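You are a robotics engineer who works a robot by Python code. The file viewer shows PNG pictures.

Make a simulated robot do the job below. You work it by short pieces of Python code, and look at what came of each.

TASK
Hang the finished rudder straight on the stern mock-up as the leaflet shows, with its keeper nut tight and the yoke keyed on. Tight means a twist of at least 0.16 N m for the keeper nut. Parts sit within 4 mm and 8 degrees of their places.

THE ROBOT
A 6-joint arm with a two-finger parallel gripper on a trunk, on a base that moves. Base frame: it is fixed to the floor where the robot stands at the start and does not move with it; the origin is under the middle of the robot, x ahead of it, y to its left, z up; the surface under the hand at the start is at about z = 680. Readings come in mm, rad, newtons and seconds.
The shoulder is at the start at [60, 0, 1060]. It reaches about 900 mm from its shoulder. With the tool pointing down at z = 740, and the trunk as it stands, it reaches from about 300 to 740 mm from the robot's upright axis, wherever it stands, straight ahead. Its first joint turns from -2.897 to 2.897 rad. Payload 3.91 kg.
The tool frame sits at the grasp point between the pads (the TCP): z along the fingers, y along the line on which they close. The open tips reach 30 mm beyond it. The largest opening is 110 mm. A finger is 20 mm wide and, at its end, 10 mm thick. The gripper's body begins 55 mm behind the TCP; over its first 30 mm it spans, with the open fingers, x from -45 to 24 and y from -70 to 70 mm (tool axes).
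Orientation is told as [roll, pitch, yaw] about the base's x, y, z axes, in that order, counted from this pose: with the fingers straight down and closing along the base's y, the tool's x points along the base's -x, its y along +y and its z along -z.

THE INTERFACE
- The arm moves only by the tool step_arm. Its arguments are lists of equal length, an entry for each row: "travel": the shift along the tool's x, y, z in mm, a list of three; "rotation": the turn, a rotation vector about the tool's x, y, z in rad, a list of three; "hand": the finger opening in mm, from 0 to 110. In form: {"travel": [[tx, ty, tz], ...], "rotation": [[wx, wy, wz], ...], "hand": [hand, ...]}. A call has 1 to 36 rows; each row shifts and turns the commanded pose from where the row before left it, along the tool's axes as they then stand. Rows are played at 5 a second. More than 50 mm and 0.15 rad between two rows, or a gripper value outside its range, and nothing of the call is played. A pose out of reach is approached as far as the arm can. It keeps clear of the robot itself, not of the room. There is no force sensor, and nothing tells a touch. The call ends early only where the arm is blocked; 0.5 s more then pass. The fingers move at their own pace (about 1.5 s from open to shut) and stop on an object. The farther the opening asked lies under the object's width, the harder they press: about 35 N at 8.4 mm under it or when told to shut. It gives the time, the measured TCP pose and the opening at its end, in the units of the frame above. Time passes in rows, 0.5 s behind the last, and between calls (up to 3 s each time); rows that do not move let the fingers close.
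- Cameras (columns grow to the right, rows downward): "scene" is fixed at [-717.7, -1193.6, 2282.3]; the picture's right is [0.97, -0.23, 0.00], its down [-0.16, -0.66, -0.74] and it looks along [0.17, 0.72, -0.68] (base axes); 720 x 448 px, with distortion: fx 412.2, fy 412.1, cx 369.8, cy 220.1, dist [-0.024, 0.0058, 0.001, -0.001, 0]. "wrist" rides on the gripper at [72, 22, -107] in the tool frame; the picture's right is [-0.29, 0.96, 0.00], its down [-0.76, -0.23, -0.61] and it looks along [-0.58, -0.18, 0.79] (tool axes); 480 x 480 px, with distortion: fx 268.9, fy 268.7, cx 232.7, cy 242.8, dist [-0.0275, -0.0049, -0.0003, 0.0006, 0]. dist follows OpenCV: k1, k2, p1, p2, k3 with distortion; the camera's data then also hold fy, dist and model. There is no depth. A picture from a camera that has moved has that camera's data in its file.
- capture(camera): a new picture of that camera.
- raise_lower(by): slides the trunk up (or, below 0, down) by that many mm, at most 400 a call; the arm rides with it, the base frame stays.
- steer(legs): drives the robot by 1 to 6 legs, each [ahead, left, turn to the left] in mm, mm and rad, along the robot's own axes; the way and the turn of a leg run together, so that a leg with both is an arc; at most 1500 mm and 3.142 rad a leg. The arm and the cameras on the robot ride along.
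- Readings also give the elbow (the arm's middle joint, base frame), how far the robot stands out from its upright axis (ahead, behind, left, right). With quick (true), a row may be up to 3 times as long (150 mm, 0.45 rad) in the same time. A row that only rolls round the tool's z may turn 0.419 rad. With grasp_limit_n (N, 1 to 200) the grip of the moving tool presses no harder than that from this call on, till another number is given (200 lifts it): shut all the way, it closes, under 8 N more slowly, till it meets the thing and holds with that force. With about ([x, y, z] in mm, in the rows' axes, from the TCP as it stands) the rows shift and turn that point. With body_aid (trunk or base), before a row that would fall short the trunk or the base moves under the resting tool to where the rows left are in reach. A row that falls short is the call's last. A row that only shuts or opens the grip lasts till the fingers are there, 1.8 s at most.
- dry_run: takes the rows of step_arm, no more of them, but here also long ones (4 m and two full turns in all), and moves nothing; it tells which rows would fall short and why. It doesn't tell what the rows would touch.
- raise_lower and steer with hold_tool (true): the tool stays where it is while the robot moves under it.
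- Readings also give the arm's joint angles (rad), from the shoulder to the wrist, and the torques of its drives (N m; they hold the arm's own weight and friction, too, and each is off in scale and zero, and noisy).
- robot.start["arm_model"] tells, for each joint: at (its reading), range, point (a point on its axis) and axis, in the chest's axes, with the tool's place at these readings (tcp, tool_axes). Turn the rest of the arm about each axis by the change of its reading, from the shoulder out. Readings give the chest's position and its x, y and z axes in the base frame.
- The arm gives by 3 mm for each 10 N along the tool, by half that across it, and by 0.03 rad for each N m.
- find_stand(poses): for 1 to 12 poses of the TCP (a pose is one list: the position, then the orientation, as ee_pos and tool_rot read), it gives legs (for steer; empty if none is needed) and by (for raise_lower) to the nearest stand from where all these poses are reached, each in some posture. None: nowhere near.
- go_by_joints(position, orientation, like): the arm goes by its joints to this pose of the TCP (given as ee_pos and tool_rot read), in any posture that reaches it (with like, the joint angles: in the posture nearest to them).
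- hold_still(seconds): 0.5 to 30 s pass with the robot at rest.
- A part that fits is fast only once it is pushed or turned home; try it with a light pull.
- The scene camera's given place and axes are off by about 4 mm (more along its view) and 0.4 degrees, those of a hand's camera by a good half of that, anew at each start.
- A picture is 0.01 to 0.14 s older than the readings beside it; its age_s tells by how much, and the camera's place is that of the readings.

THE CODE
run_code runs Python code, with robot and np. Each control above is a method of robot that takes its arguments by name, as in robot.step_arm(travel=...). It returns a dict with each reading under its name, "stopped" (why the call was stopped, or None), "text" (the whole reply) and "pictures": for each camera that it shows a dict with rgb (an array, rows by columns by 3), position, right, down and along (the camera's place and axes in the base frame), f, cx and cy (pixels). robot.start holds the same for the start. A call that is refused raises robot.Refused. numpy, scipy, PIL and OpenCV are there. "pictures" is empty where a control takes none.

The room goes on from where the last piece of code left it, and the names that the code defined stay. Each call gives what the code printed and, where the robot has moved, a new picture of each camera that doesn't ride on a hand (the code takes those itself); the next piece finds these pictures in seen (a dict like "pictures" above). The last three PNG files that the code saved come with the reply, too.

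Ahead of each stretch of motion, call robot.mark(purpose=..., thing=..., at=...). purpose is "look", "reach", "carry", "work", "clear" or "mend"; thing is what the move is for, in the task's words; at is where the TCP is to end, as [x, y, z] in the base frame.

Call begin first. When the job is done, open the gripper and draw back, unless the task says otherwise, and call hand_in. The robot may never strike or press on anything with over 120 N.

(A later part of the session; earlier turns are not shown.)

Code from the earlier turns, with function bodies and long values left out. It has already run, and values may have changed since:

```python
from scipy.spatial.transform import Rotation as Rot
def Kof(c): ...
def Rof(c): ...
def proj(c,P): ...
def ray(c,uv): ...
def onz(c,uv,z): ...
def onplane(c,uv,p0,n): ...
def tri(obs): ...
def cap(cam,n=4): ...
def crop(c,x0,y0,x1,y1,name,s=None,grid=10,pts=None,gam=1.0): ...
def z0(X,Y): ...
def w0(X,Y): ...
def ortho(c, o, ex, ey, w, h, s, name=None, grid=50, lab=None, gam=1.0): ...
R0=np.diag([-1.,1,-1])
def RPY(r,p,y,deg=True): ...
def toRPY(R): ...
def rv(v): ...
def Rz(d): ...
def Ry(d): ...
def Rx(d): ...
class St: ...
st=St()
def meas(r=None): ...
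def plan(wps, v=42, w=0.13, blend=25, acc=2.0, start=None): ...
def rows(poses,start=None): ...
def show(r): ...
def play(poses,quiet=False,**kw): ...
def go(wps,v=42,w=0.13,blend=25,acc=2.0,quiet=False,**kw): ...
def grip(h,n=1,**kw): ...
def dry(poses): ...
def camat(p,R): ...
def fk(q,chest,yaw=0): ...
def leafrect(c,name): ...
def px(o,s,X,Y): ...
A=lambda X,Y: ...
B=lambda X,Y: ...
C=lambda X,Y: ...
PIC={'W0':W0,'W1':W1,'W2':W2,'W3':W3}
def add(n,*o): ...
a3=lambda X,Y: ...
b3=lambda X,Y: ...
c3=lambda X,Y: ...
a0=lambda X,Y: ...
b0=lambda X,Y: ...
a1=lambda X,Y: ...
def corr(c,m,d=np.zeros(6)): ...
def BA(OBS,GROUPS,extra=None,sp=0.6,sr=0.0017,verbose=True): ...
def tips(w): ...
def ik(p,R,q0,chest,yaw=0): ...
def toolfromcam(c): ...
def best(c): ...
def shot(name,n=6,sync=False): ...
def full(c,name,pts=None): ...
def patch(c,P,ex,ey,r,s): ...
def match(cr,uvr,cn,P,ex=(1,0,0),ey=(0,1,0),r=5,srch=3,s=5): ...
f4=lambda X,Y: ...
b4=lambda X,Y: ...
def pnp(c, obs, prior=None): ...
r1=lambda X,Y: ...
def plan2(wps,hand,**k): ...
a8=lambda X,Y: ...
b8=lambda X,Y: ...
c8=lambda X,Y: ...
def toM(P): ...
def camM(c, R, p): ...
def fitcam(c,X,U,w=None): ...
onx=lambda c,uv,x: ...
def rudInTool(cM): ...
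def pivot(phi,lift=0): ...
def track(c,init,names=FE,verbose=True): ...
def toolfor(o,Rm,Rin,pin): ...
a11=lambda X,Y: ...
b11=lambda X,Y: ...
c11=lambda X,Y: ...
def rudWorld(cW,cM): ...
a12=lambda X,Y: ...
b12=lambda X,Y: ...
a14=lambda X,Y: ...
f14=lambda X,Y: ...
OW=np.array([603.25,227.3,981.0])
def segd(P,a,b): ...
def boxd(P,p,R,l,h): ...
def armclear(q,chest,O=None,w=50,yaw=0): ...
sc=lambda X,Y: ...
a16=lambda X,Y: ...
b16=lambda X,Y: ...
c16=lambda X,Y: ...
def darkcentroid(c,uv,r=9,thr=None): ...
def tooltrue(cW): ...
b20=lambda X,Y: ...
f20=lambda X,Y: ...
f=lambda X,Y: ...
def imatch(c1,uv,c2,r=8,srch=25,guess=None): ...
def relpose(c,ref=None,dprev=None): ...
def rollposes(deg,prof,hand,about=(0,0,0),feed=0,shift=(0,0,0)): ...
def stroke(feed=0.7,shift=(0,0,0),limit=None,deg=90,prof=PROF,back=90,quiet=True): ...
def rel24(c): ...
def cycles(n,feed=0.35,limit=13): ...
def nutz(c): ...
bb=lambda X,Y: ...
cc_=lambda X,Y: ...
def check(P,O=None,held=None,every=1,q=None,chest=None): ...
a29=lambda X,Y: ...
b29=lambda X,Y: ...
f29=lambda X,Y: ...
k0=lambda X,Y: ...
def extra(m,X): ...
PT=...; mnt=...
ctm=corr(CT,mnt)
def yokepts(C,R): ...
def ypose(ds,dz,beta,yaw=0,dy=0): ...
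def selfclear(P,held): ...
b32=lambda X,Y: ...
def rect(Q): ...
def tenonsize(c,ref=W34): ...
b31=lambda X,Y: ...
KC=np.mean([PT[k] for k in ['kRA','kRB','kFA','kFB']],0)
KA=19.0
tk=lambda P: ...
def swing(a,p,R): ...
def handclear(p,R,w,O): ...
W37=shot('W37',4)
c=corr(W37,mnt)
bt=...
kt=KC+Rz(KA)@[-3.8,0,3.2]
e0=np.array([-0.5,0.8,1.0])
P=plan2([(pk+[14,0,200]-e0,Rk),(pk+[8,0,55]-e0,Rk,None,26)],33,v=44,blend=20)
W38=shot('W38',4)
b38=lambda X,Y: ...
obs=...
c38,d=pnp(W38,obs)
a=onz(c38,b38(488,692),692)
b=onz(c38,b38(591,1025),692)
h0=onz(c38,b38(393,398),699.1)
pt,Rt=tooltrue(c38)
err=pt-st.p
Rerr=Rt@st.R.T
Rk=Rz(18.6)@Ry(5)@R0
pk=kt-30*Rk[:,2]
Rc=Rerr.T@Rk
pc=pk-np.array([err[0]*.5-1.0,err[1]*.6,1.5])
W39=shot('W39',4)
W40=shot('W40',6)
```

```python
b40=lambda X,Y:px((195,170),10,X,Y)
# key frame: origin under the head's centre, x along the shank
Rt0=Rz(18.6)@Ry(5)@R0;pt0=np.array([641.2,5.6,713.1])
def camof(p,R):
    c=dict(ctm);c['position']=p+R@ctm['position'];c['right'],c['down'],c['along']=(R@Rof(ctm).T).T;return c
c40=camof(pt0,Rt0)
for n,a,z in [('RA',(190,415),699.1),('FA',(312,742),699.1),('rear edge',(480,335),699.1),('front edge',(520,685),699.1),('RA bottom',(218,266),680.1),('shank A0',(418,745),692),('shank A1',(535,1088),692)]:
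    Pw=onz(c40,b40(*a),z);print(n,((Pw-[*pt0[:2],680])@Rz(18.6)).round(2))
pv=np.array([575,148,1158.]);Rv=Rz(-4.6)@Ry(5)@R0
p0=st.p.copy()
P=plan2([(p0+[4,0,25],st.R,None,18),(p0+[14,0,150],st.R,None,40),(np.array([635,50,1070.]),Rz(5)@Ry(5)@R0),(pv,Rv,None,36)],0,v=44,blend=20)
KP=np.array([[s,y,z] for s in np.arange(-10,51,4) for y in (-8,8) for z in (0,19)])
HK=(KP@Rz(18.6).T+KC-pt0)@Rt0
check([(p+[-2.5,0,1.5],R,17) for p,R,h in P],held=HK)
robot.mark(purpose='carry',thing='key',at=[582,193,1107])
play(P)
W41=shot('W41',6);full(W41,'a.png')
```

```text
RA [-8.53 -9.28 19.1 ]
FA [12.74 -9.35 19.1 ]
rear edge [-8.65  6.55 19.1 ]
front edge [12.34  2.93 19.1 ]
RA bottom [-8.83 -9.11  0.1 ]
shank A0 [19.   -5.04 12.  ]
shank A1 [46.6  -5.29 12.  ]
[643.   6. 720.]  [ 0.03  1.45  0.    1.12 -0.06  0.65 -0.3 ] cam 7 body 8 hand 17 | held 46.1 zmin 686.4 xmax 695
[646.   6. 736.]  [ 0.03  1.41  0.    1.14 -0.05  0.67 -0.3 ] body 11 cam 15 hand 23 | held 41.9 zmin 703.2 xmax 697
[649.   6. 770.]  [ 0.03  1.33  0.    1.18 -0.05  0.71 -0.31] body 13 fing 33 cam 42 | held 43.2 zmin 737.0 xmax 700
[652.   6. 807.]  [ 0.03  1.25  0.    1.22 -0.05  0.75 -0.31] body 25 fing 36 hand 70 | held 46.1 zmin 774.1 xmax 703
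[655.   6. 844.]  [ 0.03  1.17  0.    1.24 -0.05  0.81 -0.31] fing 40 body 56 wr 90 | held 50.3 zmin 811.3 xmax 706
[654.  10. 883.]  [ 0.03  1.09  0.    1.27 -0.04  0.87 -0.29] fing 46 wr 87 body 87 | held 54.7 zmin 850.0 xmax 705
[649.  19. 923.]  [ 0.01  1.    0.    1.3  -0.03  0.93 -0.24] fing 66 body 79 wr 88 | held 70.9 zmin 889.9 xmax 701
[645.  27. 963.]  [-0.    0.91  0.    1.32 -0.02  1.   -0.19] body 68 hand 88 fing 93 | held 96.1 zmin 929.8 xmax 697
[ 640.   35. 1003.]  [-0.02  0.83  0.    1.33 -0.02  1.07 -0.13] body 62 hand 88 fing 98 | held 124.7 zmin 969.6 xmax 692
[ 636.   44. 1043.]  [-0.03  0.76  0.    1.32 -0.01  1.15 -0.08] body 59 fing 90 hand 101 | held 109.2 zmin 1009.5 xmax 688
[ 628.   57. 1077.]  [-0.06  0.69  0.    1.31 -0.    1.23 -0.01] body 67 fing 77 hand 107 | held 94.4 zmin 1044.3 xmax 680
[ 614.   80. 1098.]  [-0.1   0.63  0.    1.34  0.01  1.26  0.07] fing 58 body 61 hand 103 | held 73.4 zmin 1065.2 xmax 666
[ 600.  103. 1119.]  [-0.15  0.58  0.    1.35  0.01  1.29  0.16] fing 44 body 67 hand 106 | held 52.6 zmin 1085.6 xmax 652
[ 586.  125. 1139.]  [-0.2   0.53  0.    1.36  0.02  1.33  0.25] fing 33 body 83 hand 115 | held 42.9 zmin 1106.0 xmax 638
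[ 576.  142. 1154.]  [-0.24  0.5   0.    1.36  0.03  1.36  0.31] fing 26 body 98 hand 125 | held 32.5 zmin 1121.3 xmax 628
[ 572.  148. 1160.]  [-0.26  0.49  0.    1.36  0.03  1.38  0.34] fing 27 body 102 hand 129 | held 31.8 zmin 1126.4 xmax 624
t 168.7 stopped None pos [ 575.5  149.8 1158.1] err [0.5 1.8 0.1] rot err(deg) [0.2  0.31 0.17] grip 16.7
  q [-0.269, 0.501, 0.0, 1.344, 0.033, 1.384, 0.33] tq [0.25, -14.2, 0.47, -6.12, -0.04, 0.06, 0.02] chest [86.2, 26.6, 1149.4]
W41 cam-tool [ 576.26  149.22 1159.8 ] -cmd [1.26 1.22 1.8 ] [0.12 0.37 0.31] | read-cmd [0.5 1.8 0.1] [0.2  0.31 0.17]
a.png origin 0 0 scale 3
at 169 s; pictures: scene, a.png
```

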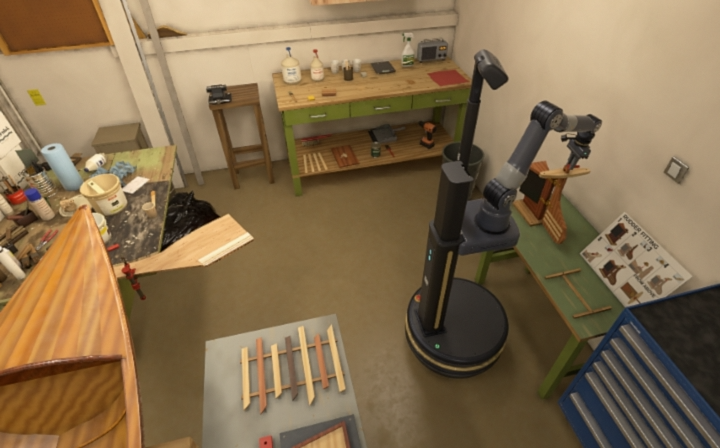

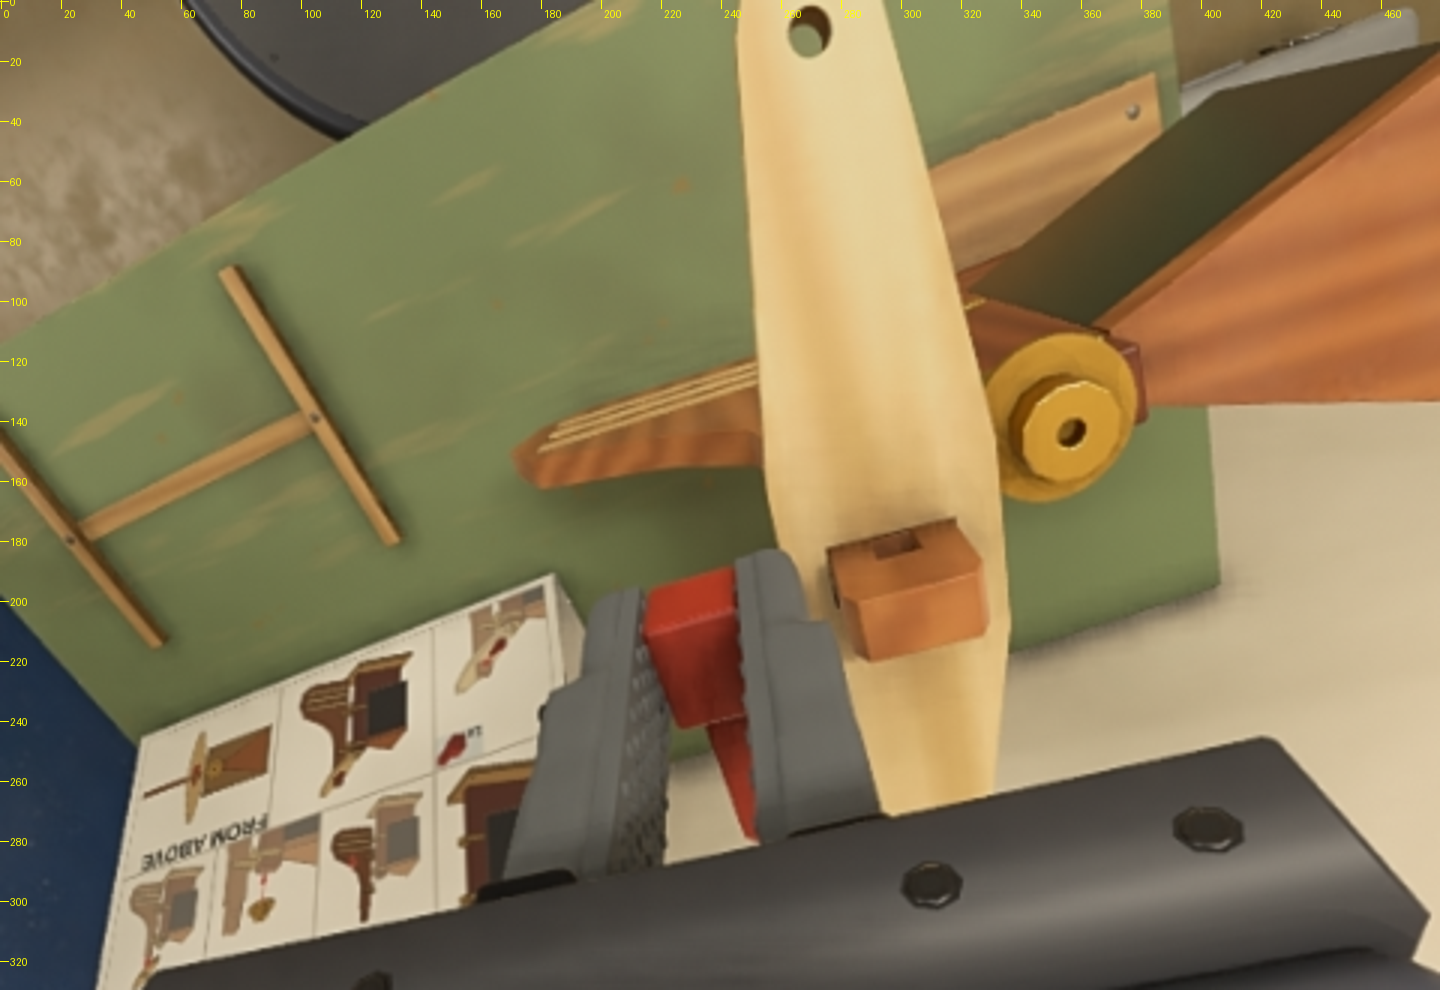

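```python
print(list(PIC.keys()))
print({k:np.round(v,1) for k,v in PT.items()})
full(PIC['W41'],'a.png',[])
```

```text
['W0', 'W1', 'W2', 'W3', 'W4', 'W5', 'W6', 'W7', 'W8', 'W9', 'W10', 'W11', 'W12', 'W13', 'W14', 'W15', 'W16', 'W17', 'W18', 'W19', 'W20', 'W21', 'W22', 'W23', 'W24', 'W25', 'W26', 'W29', 'W30', 'W31', 'W32', 'W33', 'W34', 'W35', 'W36', 'W37', 'W38', 'W39', 'W40', 'W41']
{'screwN': array([548.7, 235.6, 699. ]), 'screwF': array([658.5, 236.8, 699.1]), 'plateN': array([534.1, 221. , 697.6]), 'plateF': array([673.7, 222.8, 697.6]), 'plateNb': array([535.1, 222.3, 680.2]), 'postN': array([591.7, 243.8, 697.6]), 'postF': array([615.7, 244.3, 697.6]), 'lowG': array([603.5, 227.2, 840.6]), 'nut': array([756.4, 299.4, 701.7]), 's1': array([ 458.7, -425.4,  707.8]), 's2': array([ 458.5, -408.7,  707.8]), 's3': array([ 458.2, -395.1,  707.9]), 's4': array([ 457.9, -378.9,  707.8]), 's5': array([ 457.8, -365.5,  707.8]), 's6': array([ 457.4, -349.4,  707.8]), 't1': array([ 628.5, -422.4,  707.9]), 't2': array([ 628.5, -406.1,  707.8]), 't3': array([ 628.2, -392.7,  707.8]), 't4': array([ 627.7, -375.9,  707.8]), 't5': array([ 627.7, -362.4,  707.9]), 't6': array([ 627.4, -346.1,  707.8]), 'v1': array([ 652.4, -376.7,  707.8]), 'v2': array([ 625.8, -326.9,  707.9]), 'v3': array([ 643.6, -427.2,  707.8]), 'v4': array([ 546.3, -288.8,  707.8]), 'v5': array([ 505.5, -250.1,  707.9]), 'v6': array([ 492.8, -200.4,  707.8]), 'ustrapA': array([ 486.3, -178.5,  708.2]), 'ustrapB': array([ 486.1, -167. ,  708.3]), 'ustrapC': array([ 447.8, -179.5,  708.2]), 'ustrapD': array([ 447.4, -168.2,  708.3]), 'utip': array([ 434.7, -209.3,  700.7]), 'ltip': array([ 437.4, -359. ,  700.7]), 'restscrew': array([ 520.1, -130.4,  690.8]), 'bar1': array([ 420.3, -137.6,  691. ]), 'bar2':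 array([ 423.6, -371.9,  691. ]), 'yokeF': array([766.9, 119.9, 702.2]), 'lstrapA': array([ 488.6, -318.3,  708.3]), 'lstrapB': array([ 488.4, -306.9,  708.2]), 'bar1far': array([ 619.5, -134.3,  691.1]), 'upG': array([603.5, 227.2, 981.1]), 'ptAN': array([591.4, 241.6, 996.6]), 'ptAF': array([615.8, 241.9, 996.9]), 'ptFN': array([590.7, 285.2, 996.6]), 'ptFF': array([614.9, 285.4, 997. ]), 'stud': array([ 603.2,  255. , 1010.3]), 'tabcorner': array([877.5, 453.9, 679.9]), 'slA': array([669.5,  91.8, 702.2]), 'slB': array([652.3,  89.8, 702.2]), 'slC': array([649. , 121.8, 702.2]), 'slD': array([664.8, 123.7, 702.2]), 'kRA': array([635.8,  -5.5, 699.1]), 'kRB': array([630.3,  10.7, 699.1]), 'kFB': array([650.1,  17.4, 699.3]), 'kFA': array([656. ,   1.4, 699.2]), 'kRBb': array([630.4,  10.6, 679.9])}
a.png origin 0 0 scale 3
at 169 s; pictures: a.png
```

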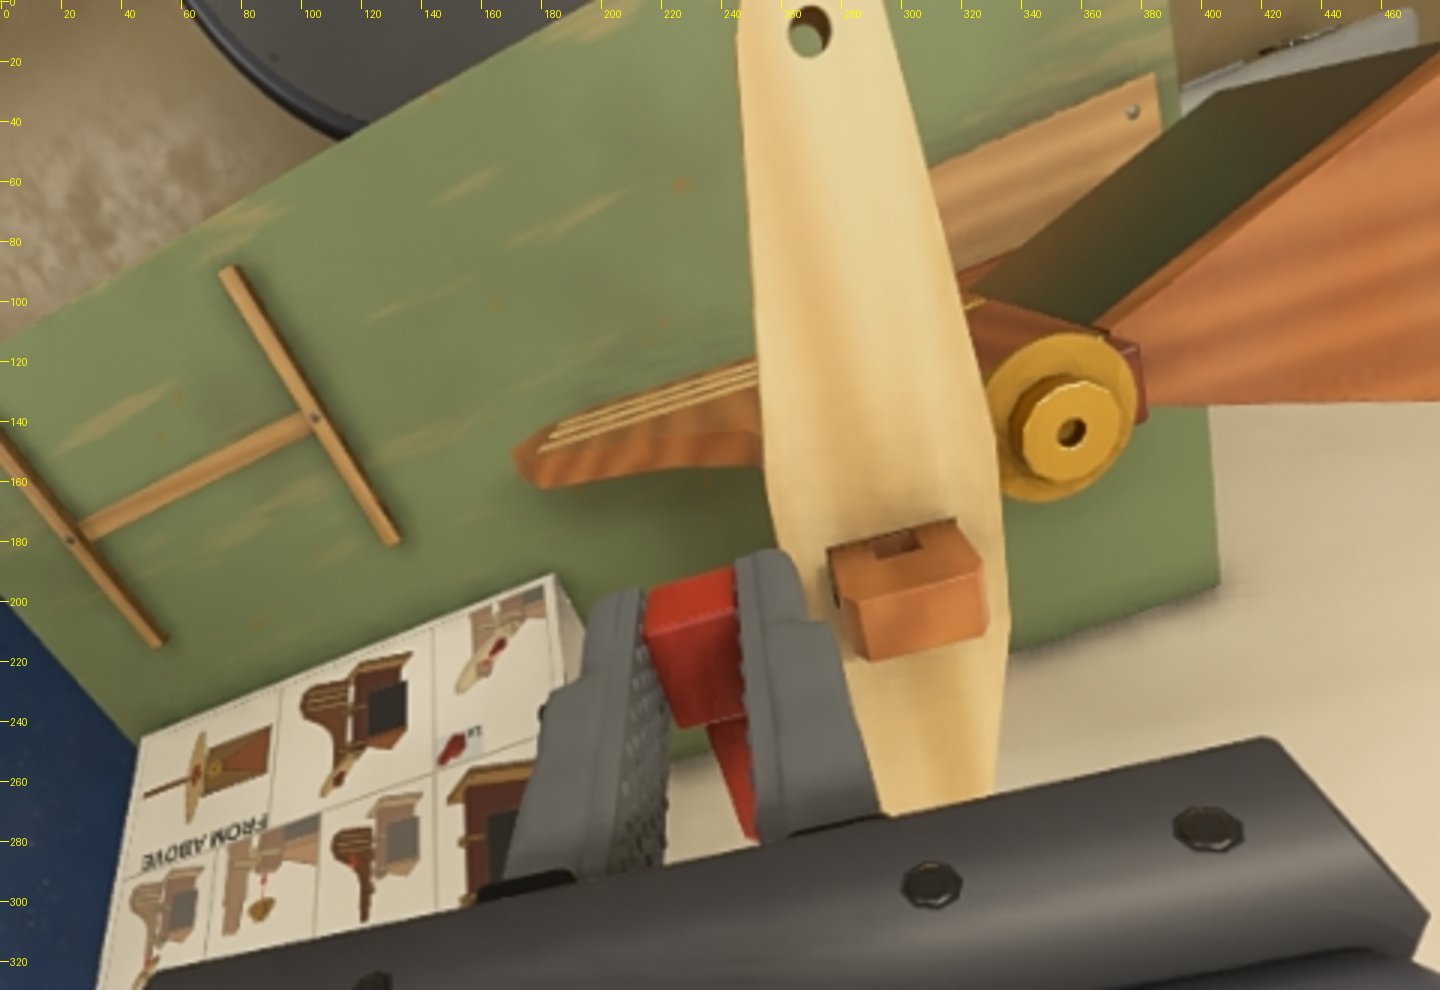

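```python
c=PIC['W41']
crop(c,265,160,345,230,'a.png',s=16,grid=5,gam=0.8)
crop(c,195,170,285,300,'b.png',s=10,grid=5,gam=0.7)
print(c['meas'],c['cmd'])
```

```text
a.png origin 265 160 scale 16
b.png origin 195 170 scale 10
(array([ 575.5,  149.8, 1158.1]), array([[-0.99,  0.08, -0.09],
       [ 0.08,  1.  ,  0.01],
       [ 0.09,  0.  , -1.  ]])) (array([ 575.,  148., 1158.]), array([[-0.99,  0.08, -0.09],
       [ 0.08,  1.  ,  0.01],
       [ 0.09, -0.  , -1.  ]]))
at 169 s; pictures: a.png, b.png
```

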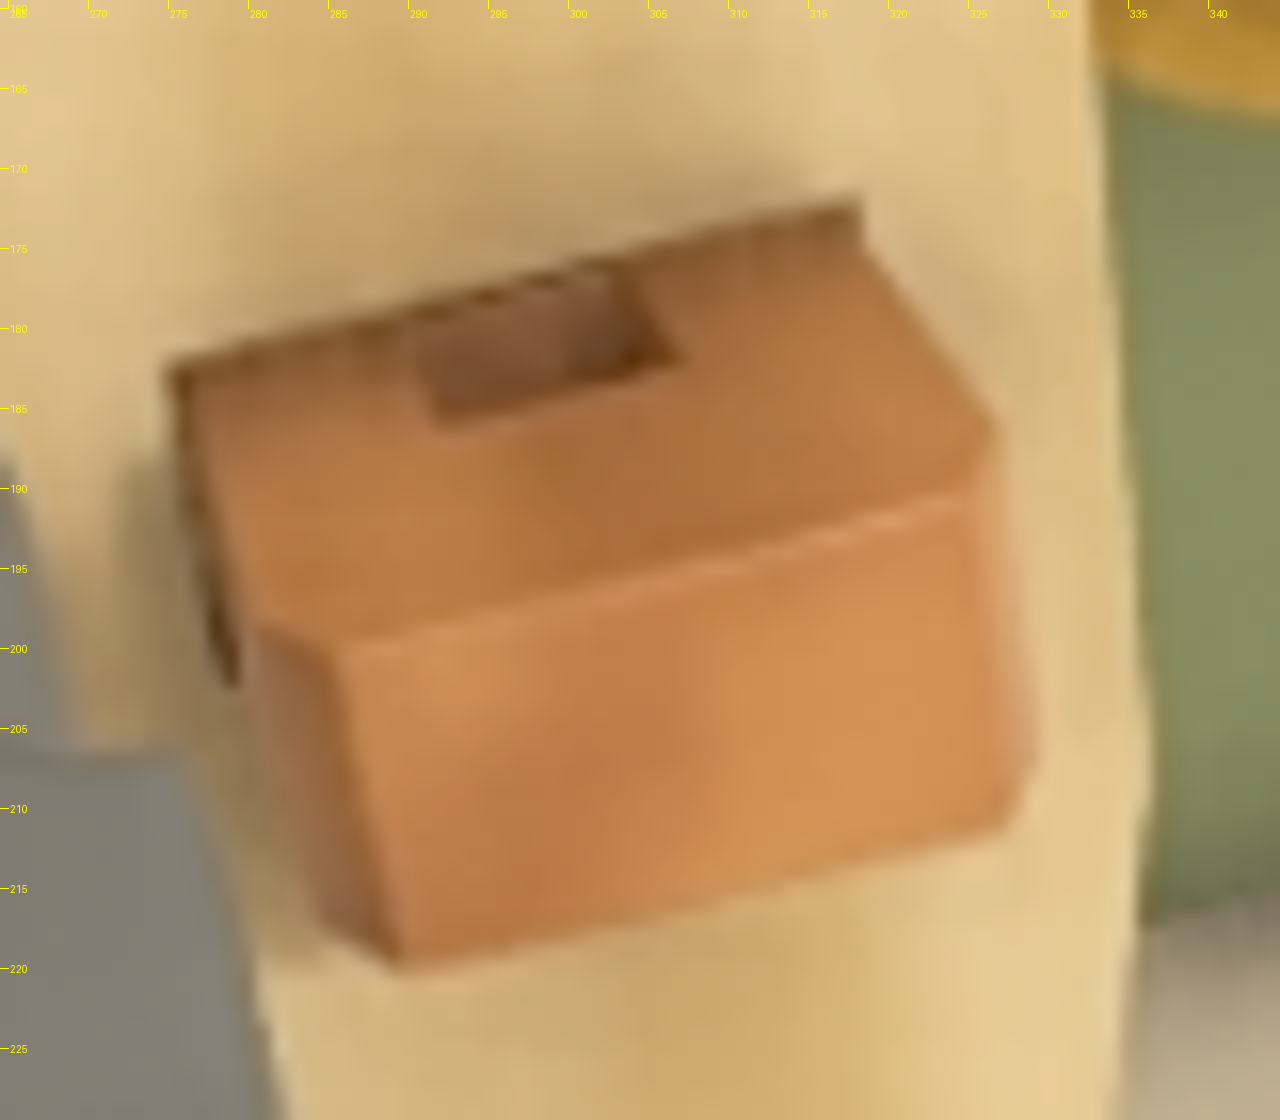

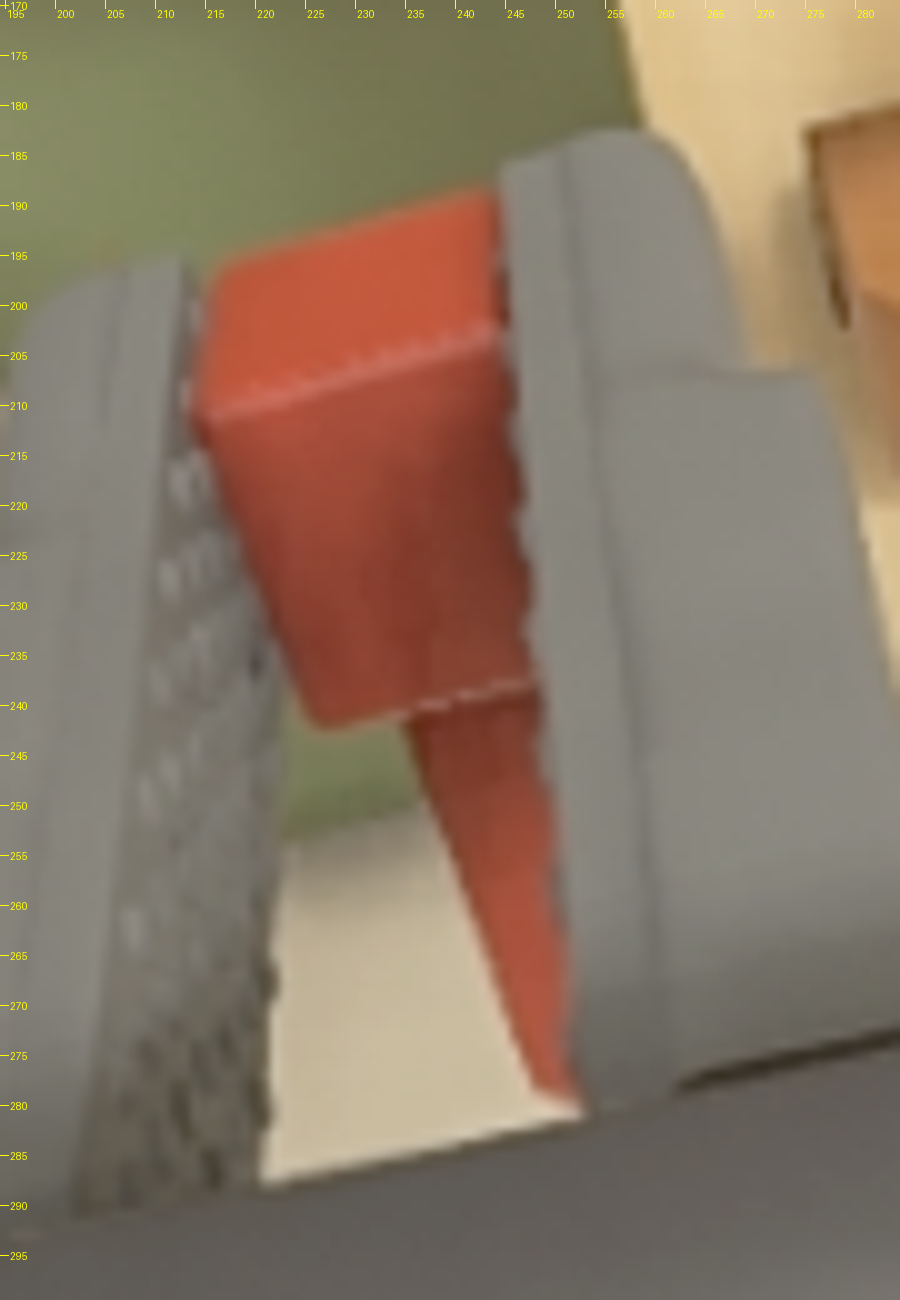

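```python
c=PIC['W41']
g=lambda X,Y:px((265,160),16,X,Y)
cW=corr(c,mnt)
print('tool',tooltrue(cW))
print('proj screwN',proj(cW,PT['screwN'])*3+1.5,'restscrew',proj(cW,PT['restscrew'])*3+1.5, 'nut',proj(cW,[603,255.3,1019])*3+1.5)
uvs=darkcentroid(c,f(1132,111),r=4);uvr=darkcentroid(c,f(315,418),r=3);print(uvs*3+1.5,uvr*3+1.5)
c41,d=pnp(c,[(PT['screwN'],f(1132.5,111)),(PT['restscrew'],f(315,418)),(np.array([603,255.3,1019]),f(1071,433))]);print(d,tooltrue(c41))
for cc in (cW,c41):
    top=[onz(cc,g(*u),1108.3) for u in [(332,650),(968,497),(1003,828),(402,972)]]
    print('top',np.array(top),np.mean(top,0))
    hd=np.radians(-4.6);n=np.array([np.cos(hd),np.sin(hd),0]);l=np.array([-np.sin(hd),np.cos(hd),0])
    p0=(top[0]+top[1])/2
    for nm,u in dict(hTL=(440,430),hTR=(683,364),hBL=(408,330),hBR=(630,272),eL=(190,385),eR=(865,250),shL=(252,625),shR=(998,428)).items():
        X=onplane(cc,g(*u),p0,n);print(nm,X,'lat',(X-p0)@l)
    for nm,u in dict(slL=(165,358),slR=(862,198),slLF=(236,690)).items():
        X=onz(cc,g(*u),1073.4);print(nm,X,(X-p0)@n,(X-p0)@l)
    print('heading',np.degrees(np.arctan2(*(top[1]-top[0])[[1,0]]))-90,np.degrees(np.arctan2(*(top[2]-top[3])[[1,0]]))-90)
```

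```text
tool (array([ 576.26,  149.22, 1159.8 ]), array([[-0.99,  0.07, -0.09],
       [ 0.07,  1.  ,  0.01],
       [ 0.09,  0.  , -1.  ]]))
proj screwN [[833.99 243.13]] restscrew [[316.25 419.08]] nut [[1072.94  432.8 ]]
[1133.89  112.73] [314.35 418.61]
[  0.68  32.92 -22.73  -0.18  -0.03   0.01] (array([ 580.21,  162.89, 1145.19]), array([[-1.  ,  0.07, -0.07],
       [ 0.08,  0.98, -0.17],
       [ 0.05, -0.17, -0.98]]))
top [[ 591.79  178.03 1108.3 ]
 [ 594.3   203.75 1108.3 ]
 [ 609.48  202.29 1108.3 ]
 [ 607.31  176.89 1108.3 ]] [ 600.72  190.24 1108.3 ]
hTL [ 592.64  185.75 1088.11] lat -5.155562419392351
hTR [ 593.51  196.65 1087.9 ] lat 5.7815285390936255
hBL [ 592.68  186.33 1075.29] lat -4.568826414922095
hBR [ 593.52  196.79 1075.47] lat 5.921562883736503
eL [ 591.85  175.92 1074.85] lat -15.017020220952542
eR [ 594.31  206.52 1080.36] lat 15.681523290416381
shL [ 591.79  175.26 1103.43] lat -15.676734570507739
shR [ 594.3   206.4  1103.02] lat 15.564966081809724
slL [ 590.69  175.18 1073.4 ] -1.0958595275096839 -15.841719747426353
slR [ 594.66  208.04 1073.4 ] 0.22591173403133194 17.22462066050395
slLF [ 608.57  173.59 1073.4 ] 16.855002450243198 -15.99439614456439
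heading -5.574063096994422 -4.897222837692993
top [[ 587.7   185.18 1108.3 ]
 [ 587.83  207.61 1108.3 ]
 [ 601.25  206.47 1108.3 ]
 [ 601.77  184.2  1108.3 ]] [ 594.64  195.87 1108.3 ]
hTL [ 587.18  189.2  1093.34] lat -7.221338239990491
hTR [ 587.93  198.44 1091.49] lat 2.0547169743938367
hBL [ 587.08  187.86 1083.42] lat -8.563585289281972
hBR [ 587.79  196.73 1081.95] lat 0.3329741256517459
eL [ 586.36  179.   1084.69] lat -17.45563896924481
eR [ 588.51  205.7  1084.19] lat 9.332103376722559
shL [ 586.64  182.43 1106.88] lat -14.013994968353794
shR [ 588.78  209.07 1101.72] lat 12.715627985508641
slL [ 589.68  176.34 1073.4 ] 3.5150676358247375 -19.838013594031004
slR [ 590.98  205.87 1073.4 ] 2.4417627935808666 9.702186278395692
slLF [ 606.32  174.91 1073.4 ] 20.217832580403552 -19.929500058032012
heading -0.31842984522531026 1.3406251793511075
at 169 s; pictures: none, as the robot has not moved
```

```python
c41,d=pnp(c,[(PT['restscrew'],f(315,418)),(np.array([603,255.3,1019]),f(1071,433))]);print(d,tooltrue(c41)[0])
crop(c,325,105,390,175,'a.png',s=14,grid=5)
crop(c,240,0,310,60,'b.png',s=14,grid=5)
for k in ['W36','W37','W38','W39','W40']:
    print(k,PIC[k]['cmd'][0],PIC[k]['grip'])
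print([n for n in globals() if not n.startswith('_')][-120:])
```

```text
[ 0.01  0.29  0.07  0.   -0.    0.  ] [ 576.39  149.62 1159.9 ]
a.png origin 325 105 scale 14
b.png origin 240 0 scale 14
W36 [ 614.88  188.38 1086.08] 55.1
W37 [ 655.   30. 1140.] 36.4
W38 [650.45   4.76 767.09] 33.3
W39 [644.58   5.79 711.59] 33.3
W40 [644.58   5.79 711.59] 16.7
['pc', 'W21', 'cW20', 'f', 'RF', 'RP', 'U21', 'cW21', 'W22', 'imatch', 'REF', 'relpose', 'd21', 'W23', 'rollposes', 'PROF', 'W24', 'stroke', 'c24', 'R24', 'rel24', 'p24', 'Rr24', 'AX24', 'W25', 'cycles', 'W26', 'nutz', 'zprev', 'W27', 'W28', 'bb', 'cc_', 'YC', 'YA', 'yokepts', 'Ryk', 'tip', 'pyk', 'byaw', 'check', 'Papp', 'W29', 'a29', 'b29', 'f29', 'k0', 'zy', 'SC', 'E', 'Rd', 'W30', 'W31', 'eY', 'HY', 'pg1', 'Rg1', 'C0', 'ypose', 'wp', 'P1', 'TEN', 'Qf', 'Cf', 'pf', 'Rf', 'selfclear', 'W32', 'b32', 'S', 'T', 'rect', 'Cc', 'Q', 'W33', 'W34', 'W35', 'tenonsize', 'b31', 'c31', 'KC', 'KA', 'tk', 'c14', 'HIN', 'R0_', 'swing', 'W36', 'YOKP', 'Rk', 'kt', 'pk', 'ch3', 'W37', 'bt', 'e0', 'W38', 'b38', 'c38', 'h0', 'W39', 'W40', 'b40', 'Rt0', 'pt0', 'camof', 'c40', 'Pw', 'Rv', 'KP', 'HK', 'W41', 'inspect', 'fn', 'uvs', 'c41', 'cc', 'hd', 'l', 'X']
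at 169 s; pictures: a.png, b.png
```

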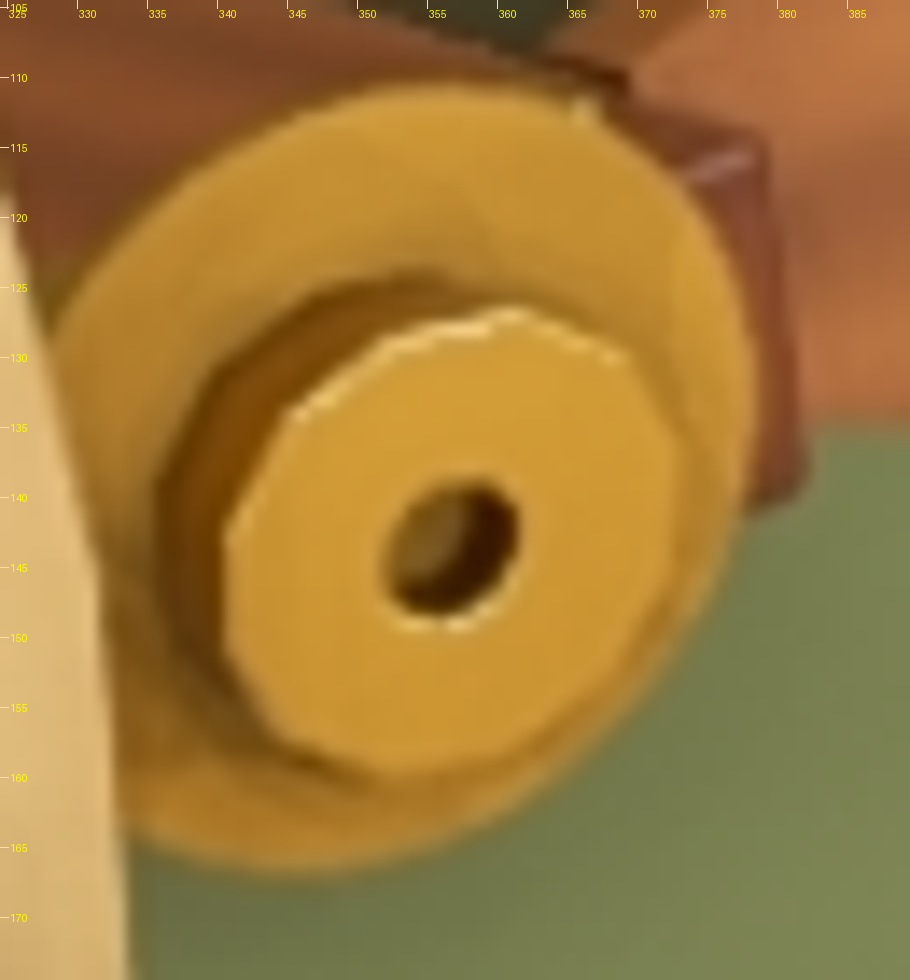

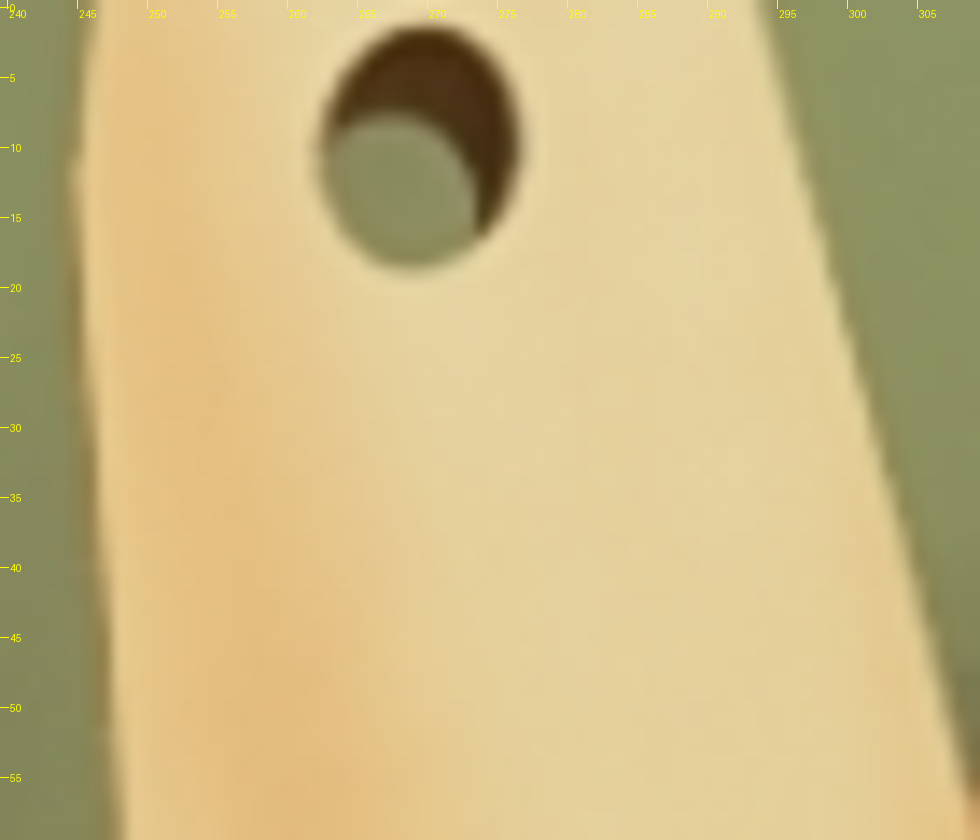

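```python
c=PIC['W41']
c41,d=pnp(c,[(PT['restscrew'],f(315,418)),(np.array([603,255.3,1019]),px((325,105),14,452,550))]);print(d,tooltrue(c41)[0],np.degrees(Rot.from_matrix(tooltrue(c41)[1]@st.R.T).as_rotvec()))
g=lambda X,Y:px((265,160),16,X,Y)
top=np.array([onz(c41,g(*u),1108.3) for u in [(332,650),(968,497),(1003,828),(402,972)]]);TC=top.mean(0);print('TC',TC)
hd=np.radians(-4.6);n=np.array([np.cos(hd),np.sin(hd),0]);l=np.array([-np.sin(hd),np.cos(hd),0])
p0=TC-7.65*n
for nm,u in dict(hTL=(440,430),hTR=(683,364),hBL=(408,330),hBR=(630,272),eL=(190,385),eR=(865,250),shL=(252,625),shR=(998,428)).items():
    X=onplane(c41,g(*u),p0,n);print(nm,X,'lat %.2f'%((X-p0)@l))
YH=onz(c41,px((240,0),14,420,147),1073.4);print('yoke hole',YH,(YH-TC)@n,(YH-TC)@l)
SL=onz(c41,g(165,358),1073.4);print('slot corner',SL,(SL-TC)@n,(SL-TC)@l)
# key in hand
ck=camof(np.zeros(3),Ry(5)@R0)
gb=lambda X,Y:px((195,170),10,X,Y)
for nm,u,z in [('headRL top',(192,420),-14.1),('headRR top',(500,333),-14.1),('headFL top',(313,732),-14.1),('headF r',(535,682),-14.1),('headRL bot',(218,262),-33.1),('headRR bot',(497,182),-33.1),('shank0',(402,722),-21.1),('shank1',(465,900),-21.1),('shank2',(530,1085),-21.1),('tip',(585,1112),-21.1)]:
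    print(nm,onz(ck,gb(*u),z).round(2))
print(KP if np.size(KP)<60 else np.shape(KP))
crop(PIC['W39'],170,160,320,310,'a.png',s=8,grid=10,gam=0.8)
crop(PIC['W37'],0,0,480,330,'b.png',s=3,grid=20)
crop(PIC['W38'],150,100,350,310,'c.png',s=6,grid=10,gam=0.8)
```

```text
[ 0.02  0.13 -0.07  0.   -0.    0.  ] [ 576.39  149.45 1159.76] [0.13 0.33 0.37]
TC [ 600.85  190.51 1108.3 ]
hTL [ 592.81  186.02 1088.03] lat -5.12
hTR [ 593.69  196.93 1087.8 ] lat 5.83
hBL [ 592.86  186.61 1075.23] lat -4.53
hBR [ 593.7   197.07 1075.38] lat 5.97
eL [ 592.02  176.19 1074.81] lat -14.98
eR [ 594.49  206.81 1080.25] lat 15.74
shL [ 591.97  175.52 1103.35] lat -15.65
shR [ 594.48  206.69 1102.88] lat 15.62
yoke hole [ 490.37  202.24 1073.4 ] -111.06143916565277 2.8397588034231256
slot corner [ 590.85  175.45 1073.4 ] -8.759620120543149 -15.806237686498283
headRL top [ -8.19  -9.29 -14.1 ]
headRR top [ -8.43   7.56 -14.1 ]
headFL top [ 12.17  -9.11 -14.1 ]
headF r [ 12.44   3.77 -14.1 ]
headRL bot [ -9.03  -9.05 -33.1 ]
headRR bot [ -9.17   7.87 -33.1 ]
shank0 [ 17.17  -5.49 -21.1 ]
shank1 [ 30.79  -5.5  -21.1 ]
shank2 [ 46.27  -5.54 -21.1 ]
tip [ 49.46  -2.69 -21.1 ]
(64, 3)
a.png origin 170 160 scale 8
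b.png origin 0 0 scale 3
c.png origin 150 100 scale 6
at 169 s; pictures: a.png, b.png, c.png
```

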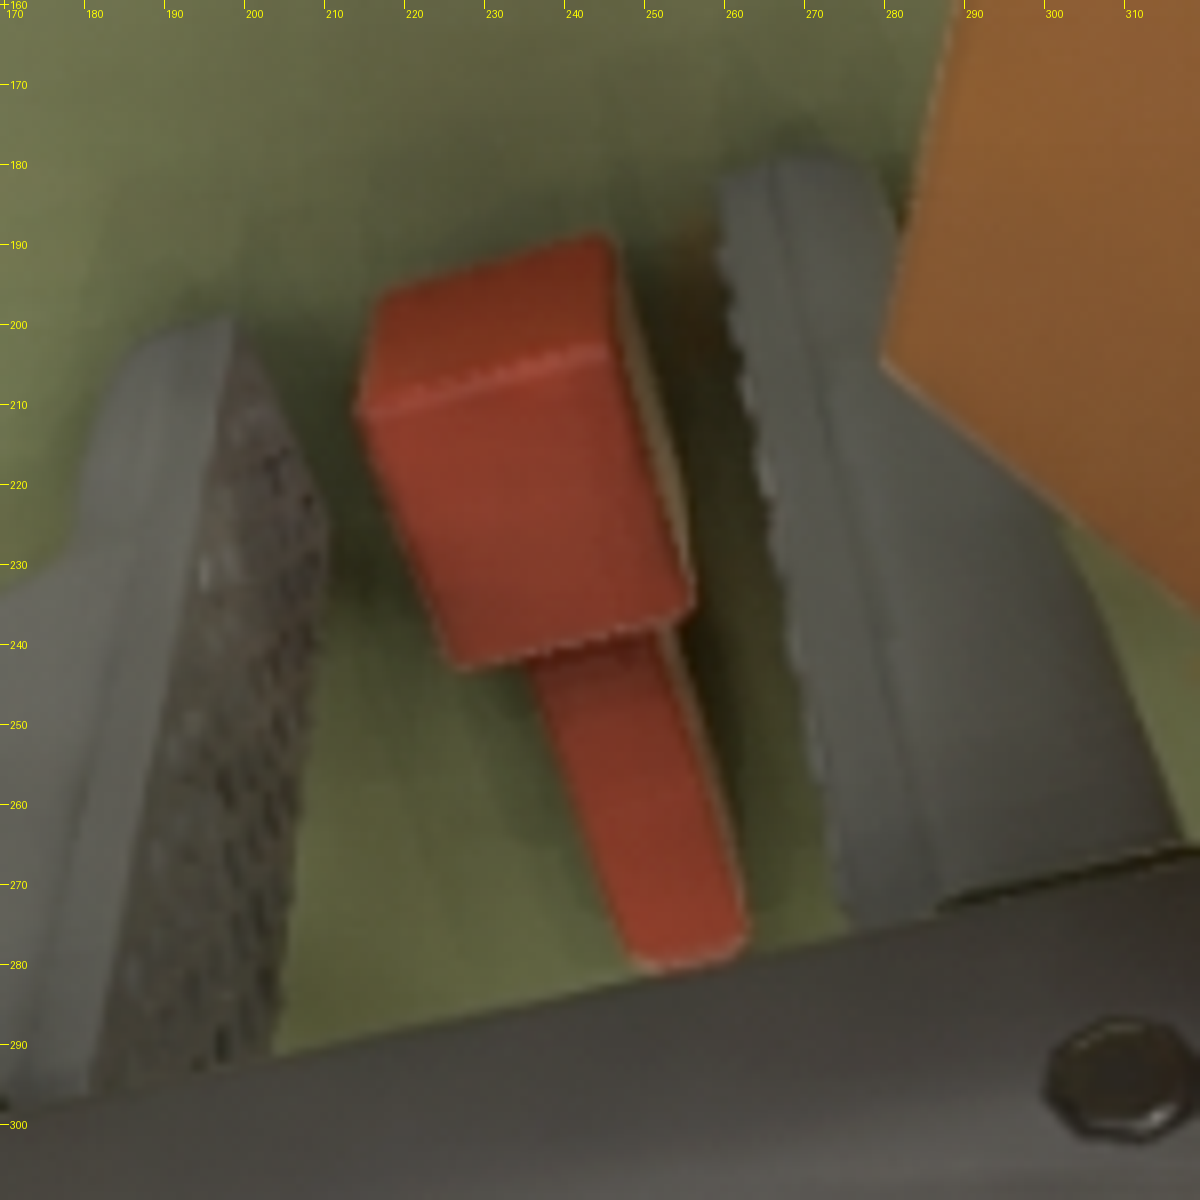

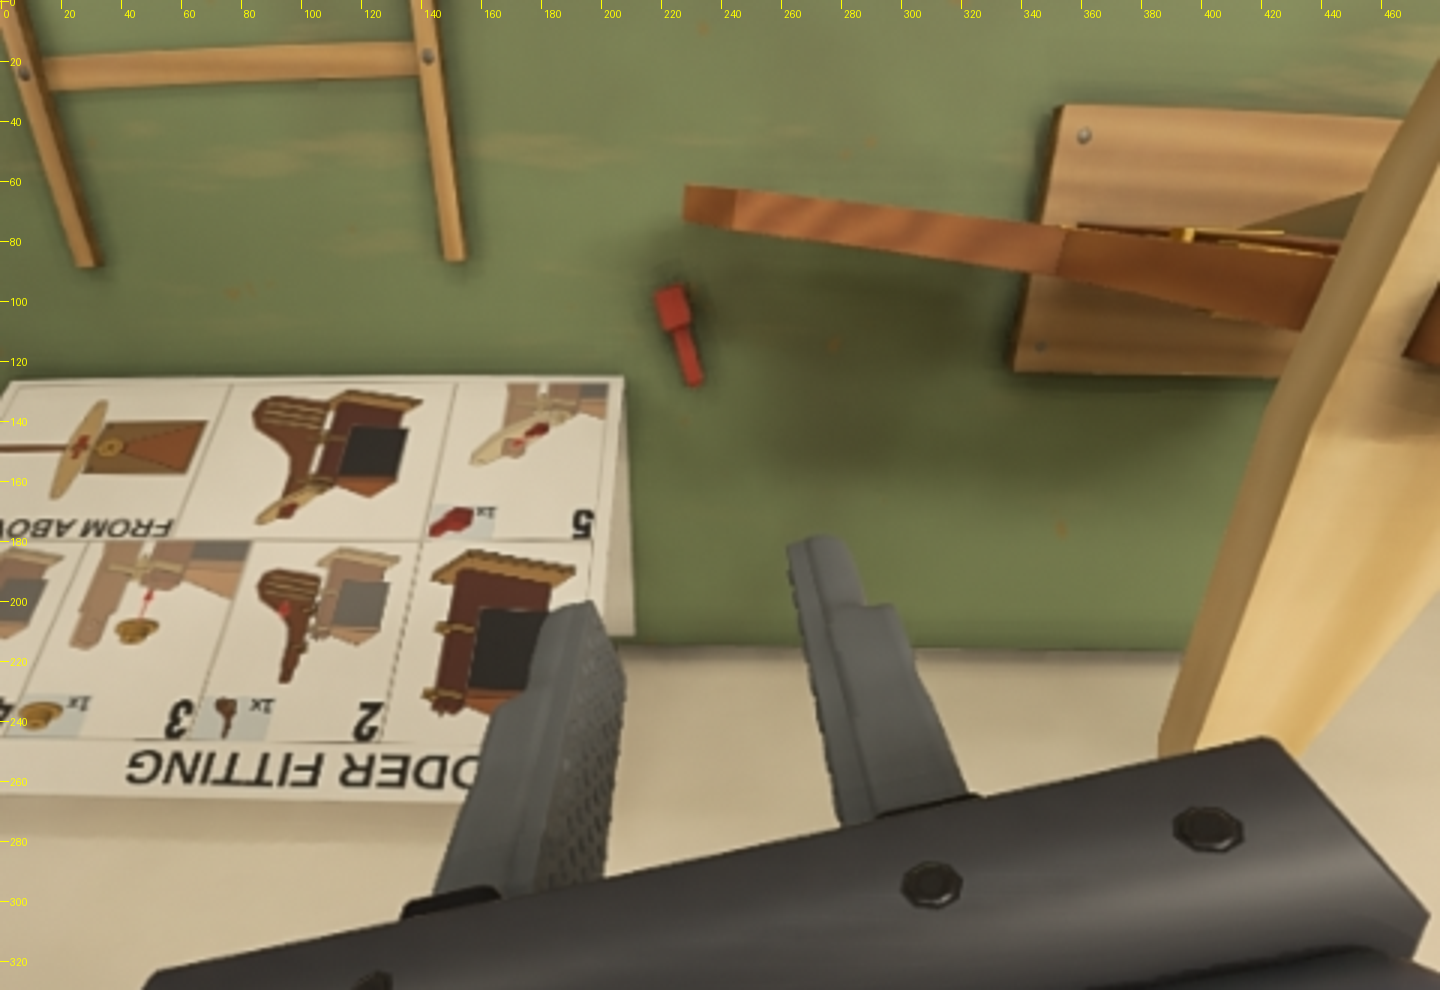

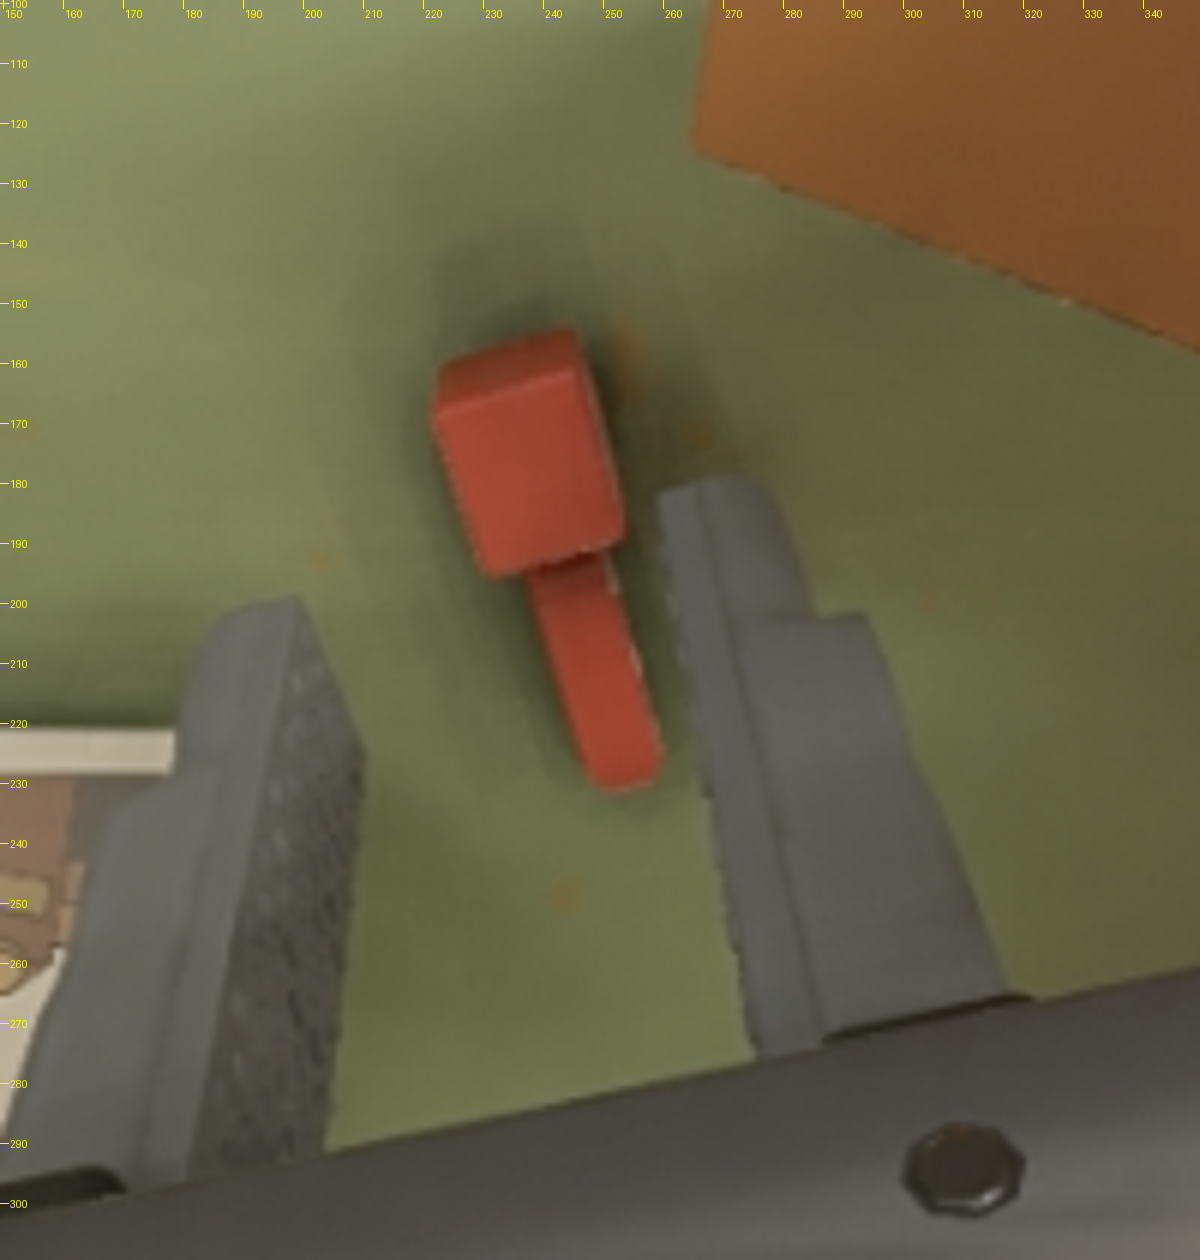

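```python
print('grasp tilt',np.degrees(Rot.from_matrix(Rt0@PIC['W40']['cmd'][1].T).as_rotvec()),pt0)
Rin=Rz(-5.2)@Ry(4.8)@R0
hd=np.radians(-5.0);n=np.array([np.cos(hd),np.sin(hd),0]);l=np.array([-np.sin(hd),np.cos(hd),0])
Pin=plan2([((533,178,1140),Rin),((535,195.8,1108.5),Rin)],0,v=22,blend=10)
def boxd(H):
    Q=np.c_[(H-TC)@n,(H-TC)@l,H[:,2]]
    d=np.maximum(np.abs(Q-[0,0,1090])-[7.7,15.8,18.3],0);return np.linalg.norm(d,axis=1).min()
for p,R,h in Pin:
    H=HK@R.T+p;print(p.round(1),'tenon %.1f'%boxd(H),'zmin %.1f'%H[:,2].min())
check(Pin,every=2)
H=HK@Rin.T;print(((H@n).min(),(H@n).max()),((H@l).min(),(H@l).max()),(H[:,2].min(),H[:,2].max()))
print(dry(Pin))
```

```text
grasp tilt [0.24 0.14 0.29] [641.2   5.6 713.1]
[ 571.6  150.5 1156.5] tenon 24.0 zmin 1123.4
[ 561.3  157.8 1152.1] tenon 16.3 zmin 1119.0
[ 547.5  167.6 1146.2] tenon 6.2 zmin 1113.1
[ 534.8  177.7 1139.1] tenon 5.0 zmin 1106.0
[ 534.   187.  1124.1] tenon 6.6 zmin 1090.9
[ 534.8  193.6 1112.4] tenon 6.4 zmin 1079.3
[ 535.   195.8 1108.5] tenon 6.3 zmin 1075.4
Traceback (most recent call last):
  File "code83", line 10, in <module>
    check(Pin,every=2)
    ~~~~~^^^^^^^^^^^^^
  File "code58", line 24, in check
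    d=armclear(q,chest,O,w=h,yaw=byaw);ks=sorted(d,key=d.get)[:3];s=' '.join('%s %d'%(k,d[k]) for k in ks)
  File "code35", line 35, in armclear
    d.update(handclear(p,R,w,O))
             ~~~~~~~~~^^^^^^^^^
  File "code72", line 7, in handclear
    return dict(body=boxd(O,p,R,[-45,-hl,-110],[24,hl,-55]).min(),cam=np.linalg.norm(O-(p+R@[80,24,-118]),axis=1).min()-28,
                     ~~~~^^^^^^^^^^^^^^^^^^^^^^^^^^^^^^^^^^
TypeError: boxd() takes 1 positional argument but 5 were given
at 169 s; pictures: none, as the robot has not moved
```

```python
tend=boxd
def boxd(O,p,R,lo,hi):
    Q=(O-p)@R;lo=np.array(lo,float);hi=np.array(hi,float)
    return np.linalg.norm(np.maximum(np.maximum(lo-Q,Q-hi),0),axis=1)
Pin=plan2([((529,172,1147),Rin),((534,195.8,1108.5),Rin)],0,v=22,blend=10)
for p,R,h in Pin:
    H=HK@R.T+p;print(p.round(1),'tenon %.1f'%tend(H),'zmin %.1f'%H[:,2].min())
check(Pin,every=2)
H=HK@Rin.T;print(((H@n).min(),(H@n).max()),((H@l).min(),(H@l).max()),(H[:,2].min(),H[:,2].max()))
print(dry(Pin))
```

```text
[ 570.8  150.2 1157. ] tenon 24.6 zmin 1123.9
[ 558.3  156.7 1154. ] tenon 18.6 zmin 1120.9
[ 541.5  165.5 1150. ] tenon 10.9 zmin 1116.9
[ 529.9  175.6 1141.1] tenon 9.6 zmin 1108.0
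[ 531.9  185.7 1124.8] tenon 8.6 zmin 1091.7
[ 533.5  193.3 1112.6] tenon 7.6 zmin 1079.5
[ 534.   195.8 1108.5] tenon 7.3 zmin 1075.4
[ 571.  150. 1157.]  [-0.26  0.49  0.    1.37  0.03  1.37  0.34] fing 31 body 100 hand 126
[ 542.  165. 1150.]  [-0.32  0.44  0.    1.46  0.03  1.32  0.4 ] fing 44 body 92 hand 122
[ 532.  186. 1125.]  [-0.37  0.46  0.    1.51  0.04  1.24  0.45] fing 20 body 68 hand 100
[ 534.  196. 1108.]  [-0.39  0.5   0.    1.51  0.04  1.2   0.47] fing 4 body 52 hand 84
(np.float64(-8.0967030106876), np.float64(52.02473830594851)) (np.float64(-8.398196498149193), np.float64(7.811375341613061)) (np.float64(-33.12813314094596), np.float64(-13.918809810534517))
every row is in reach
None
at 169 s; pictures: scene
```

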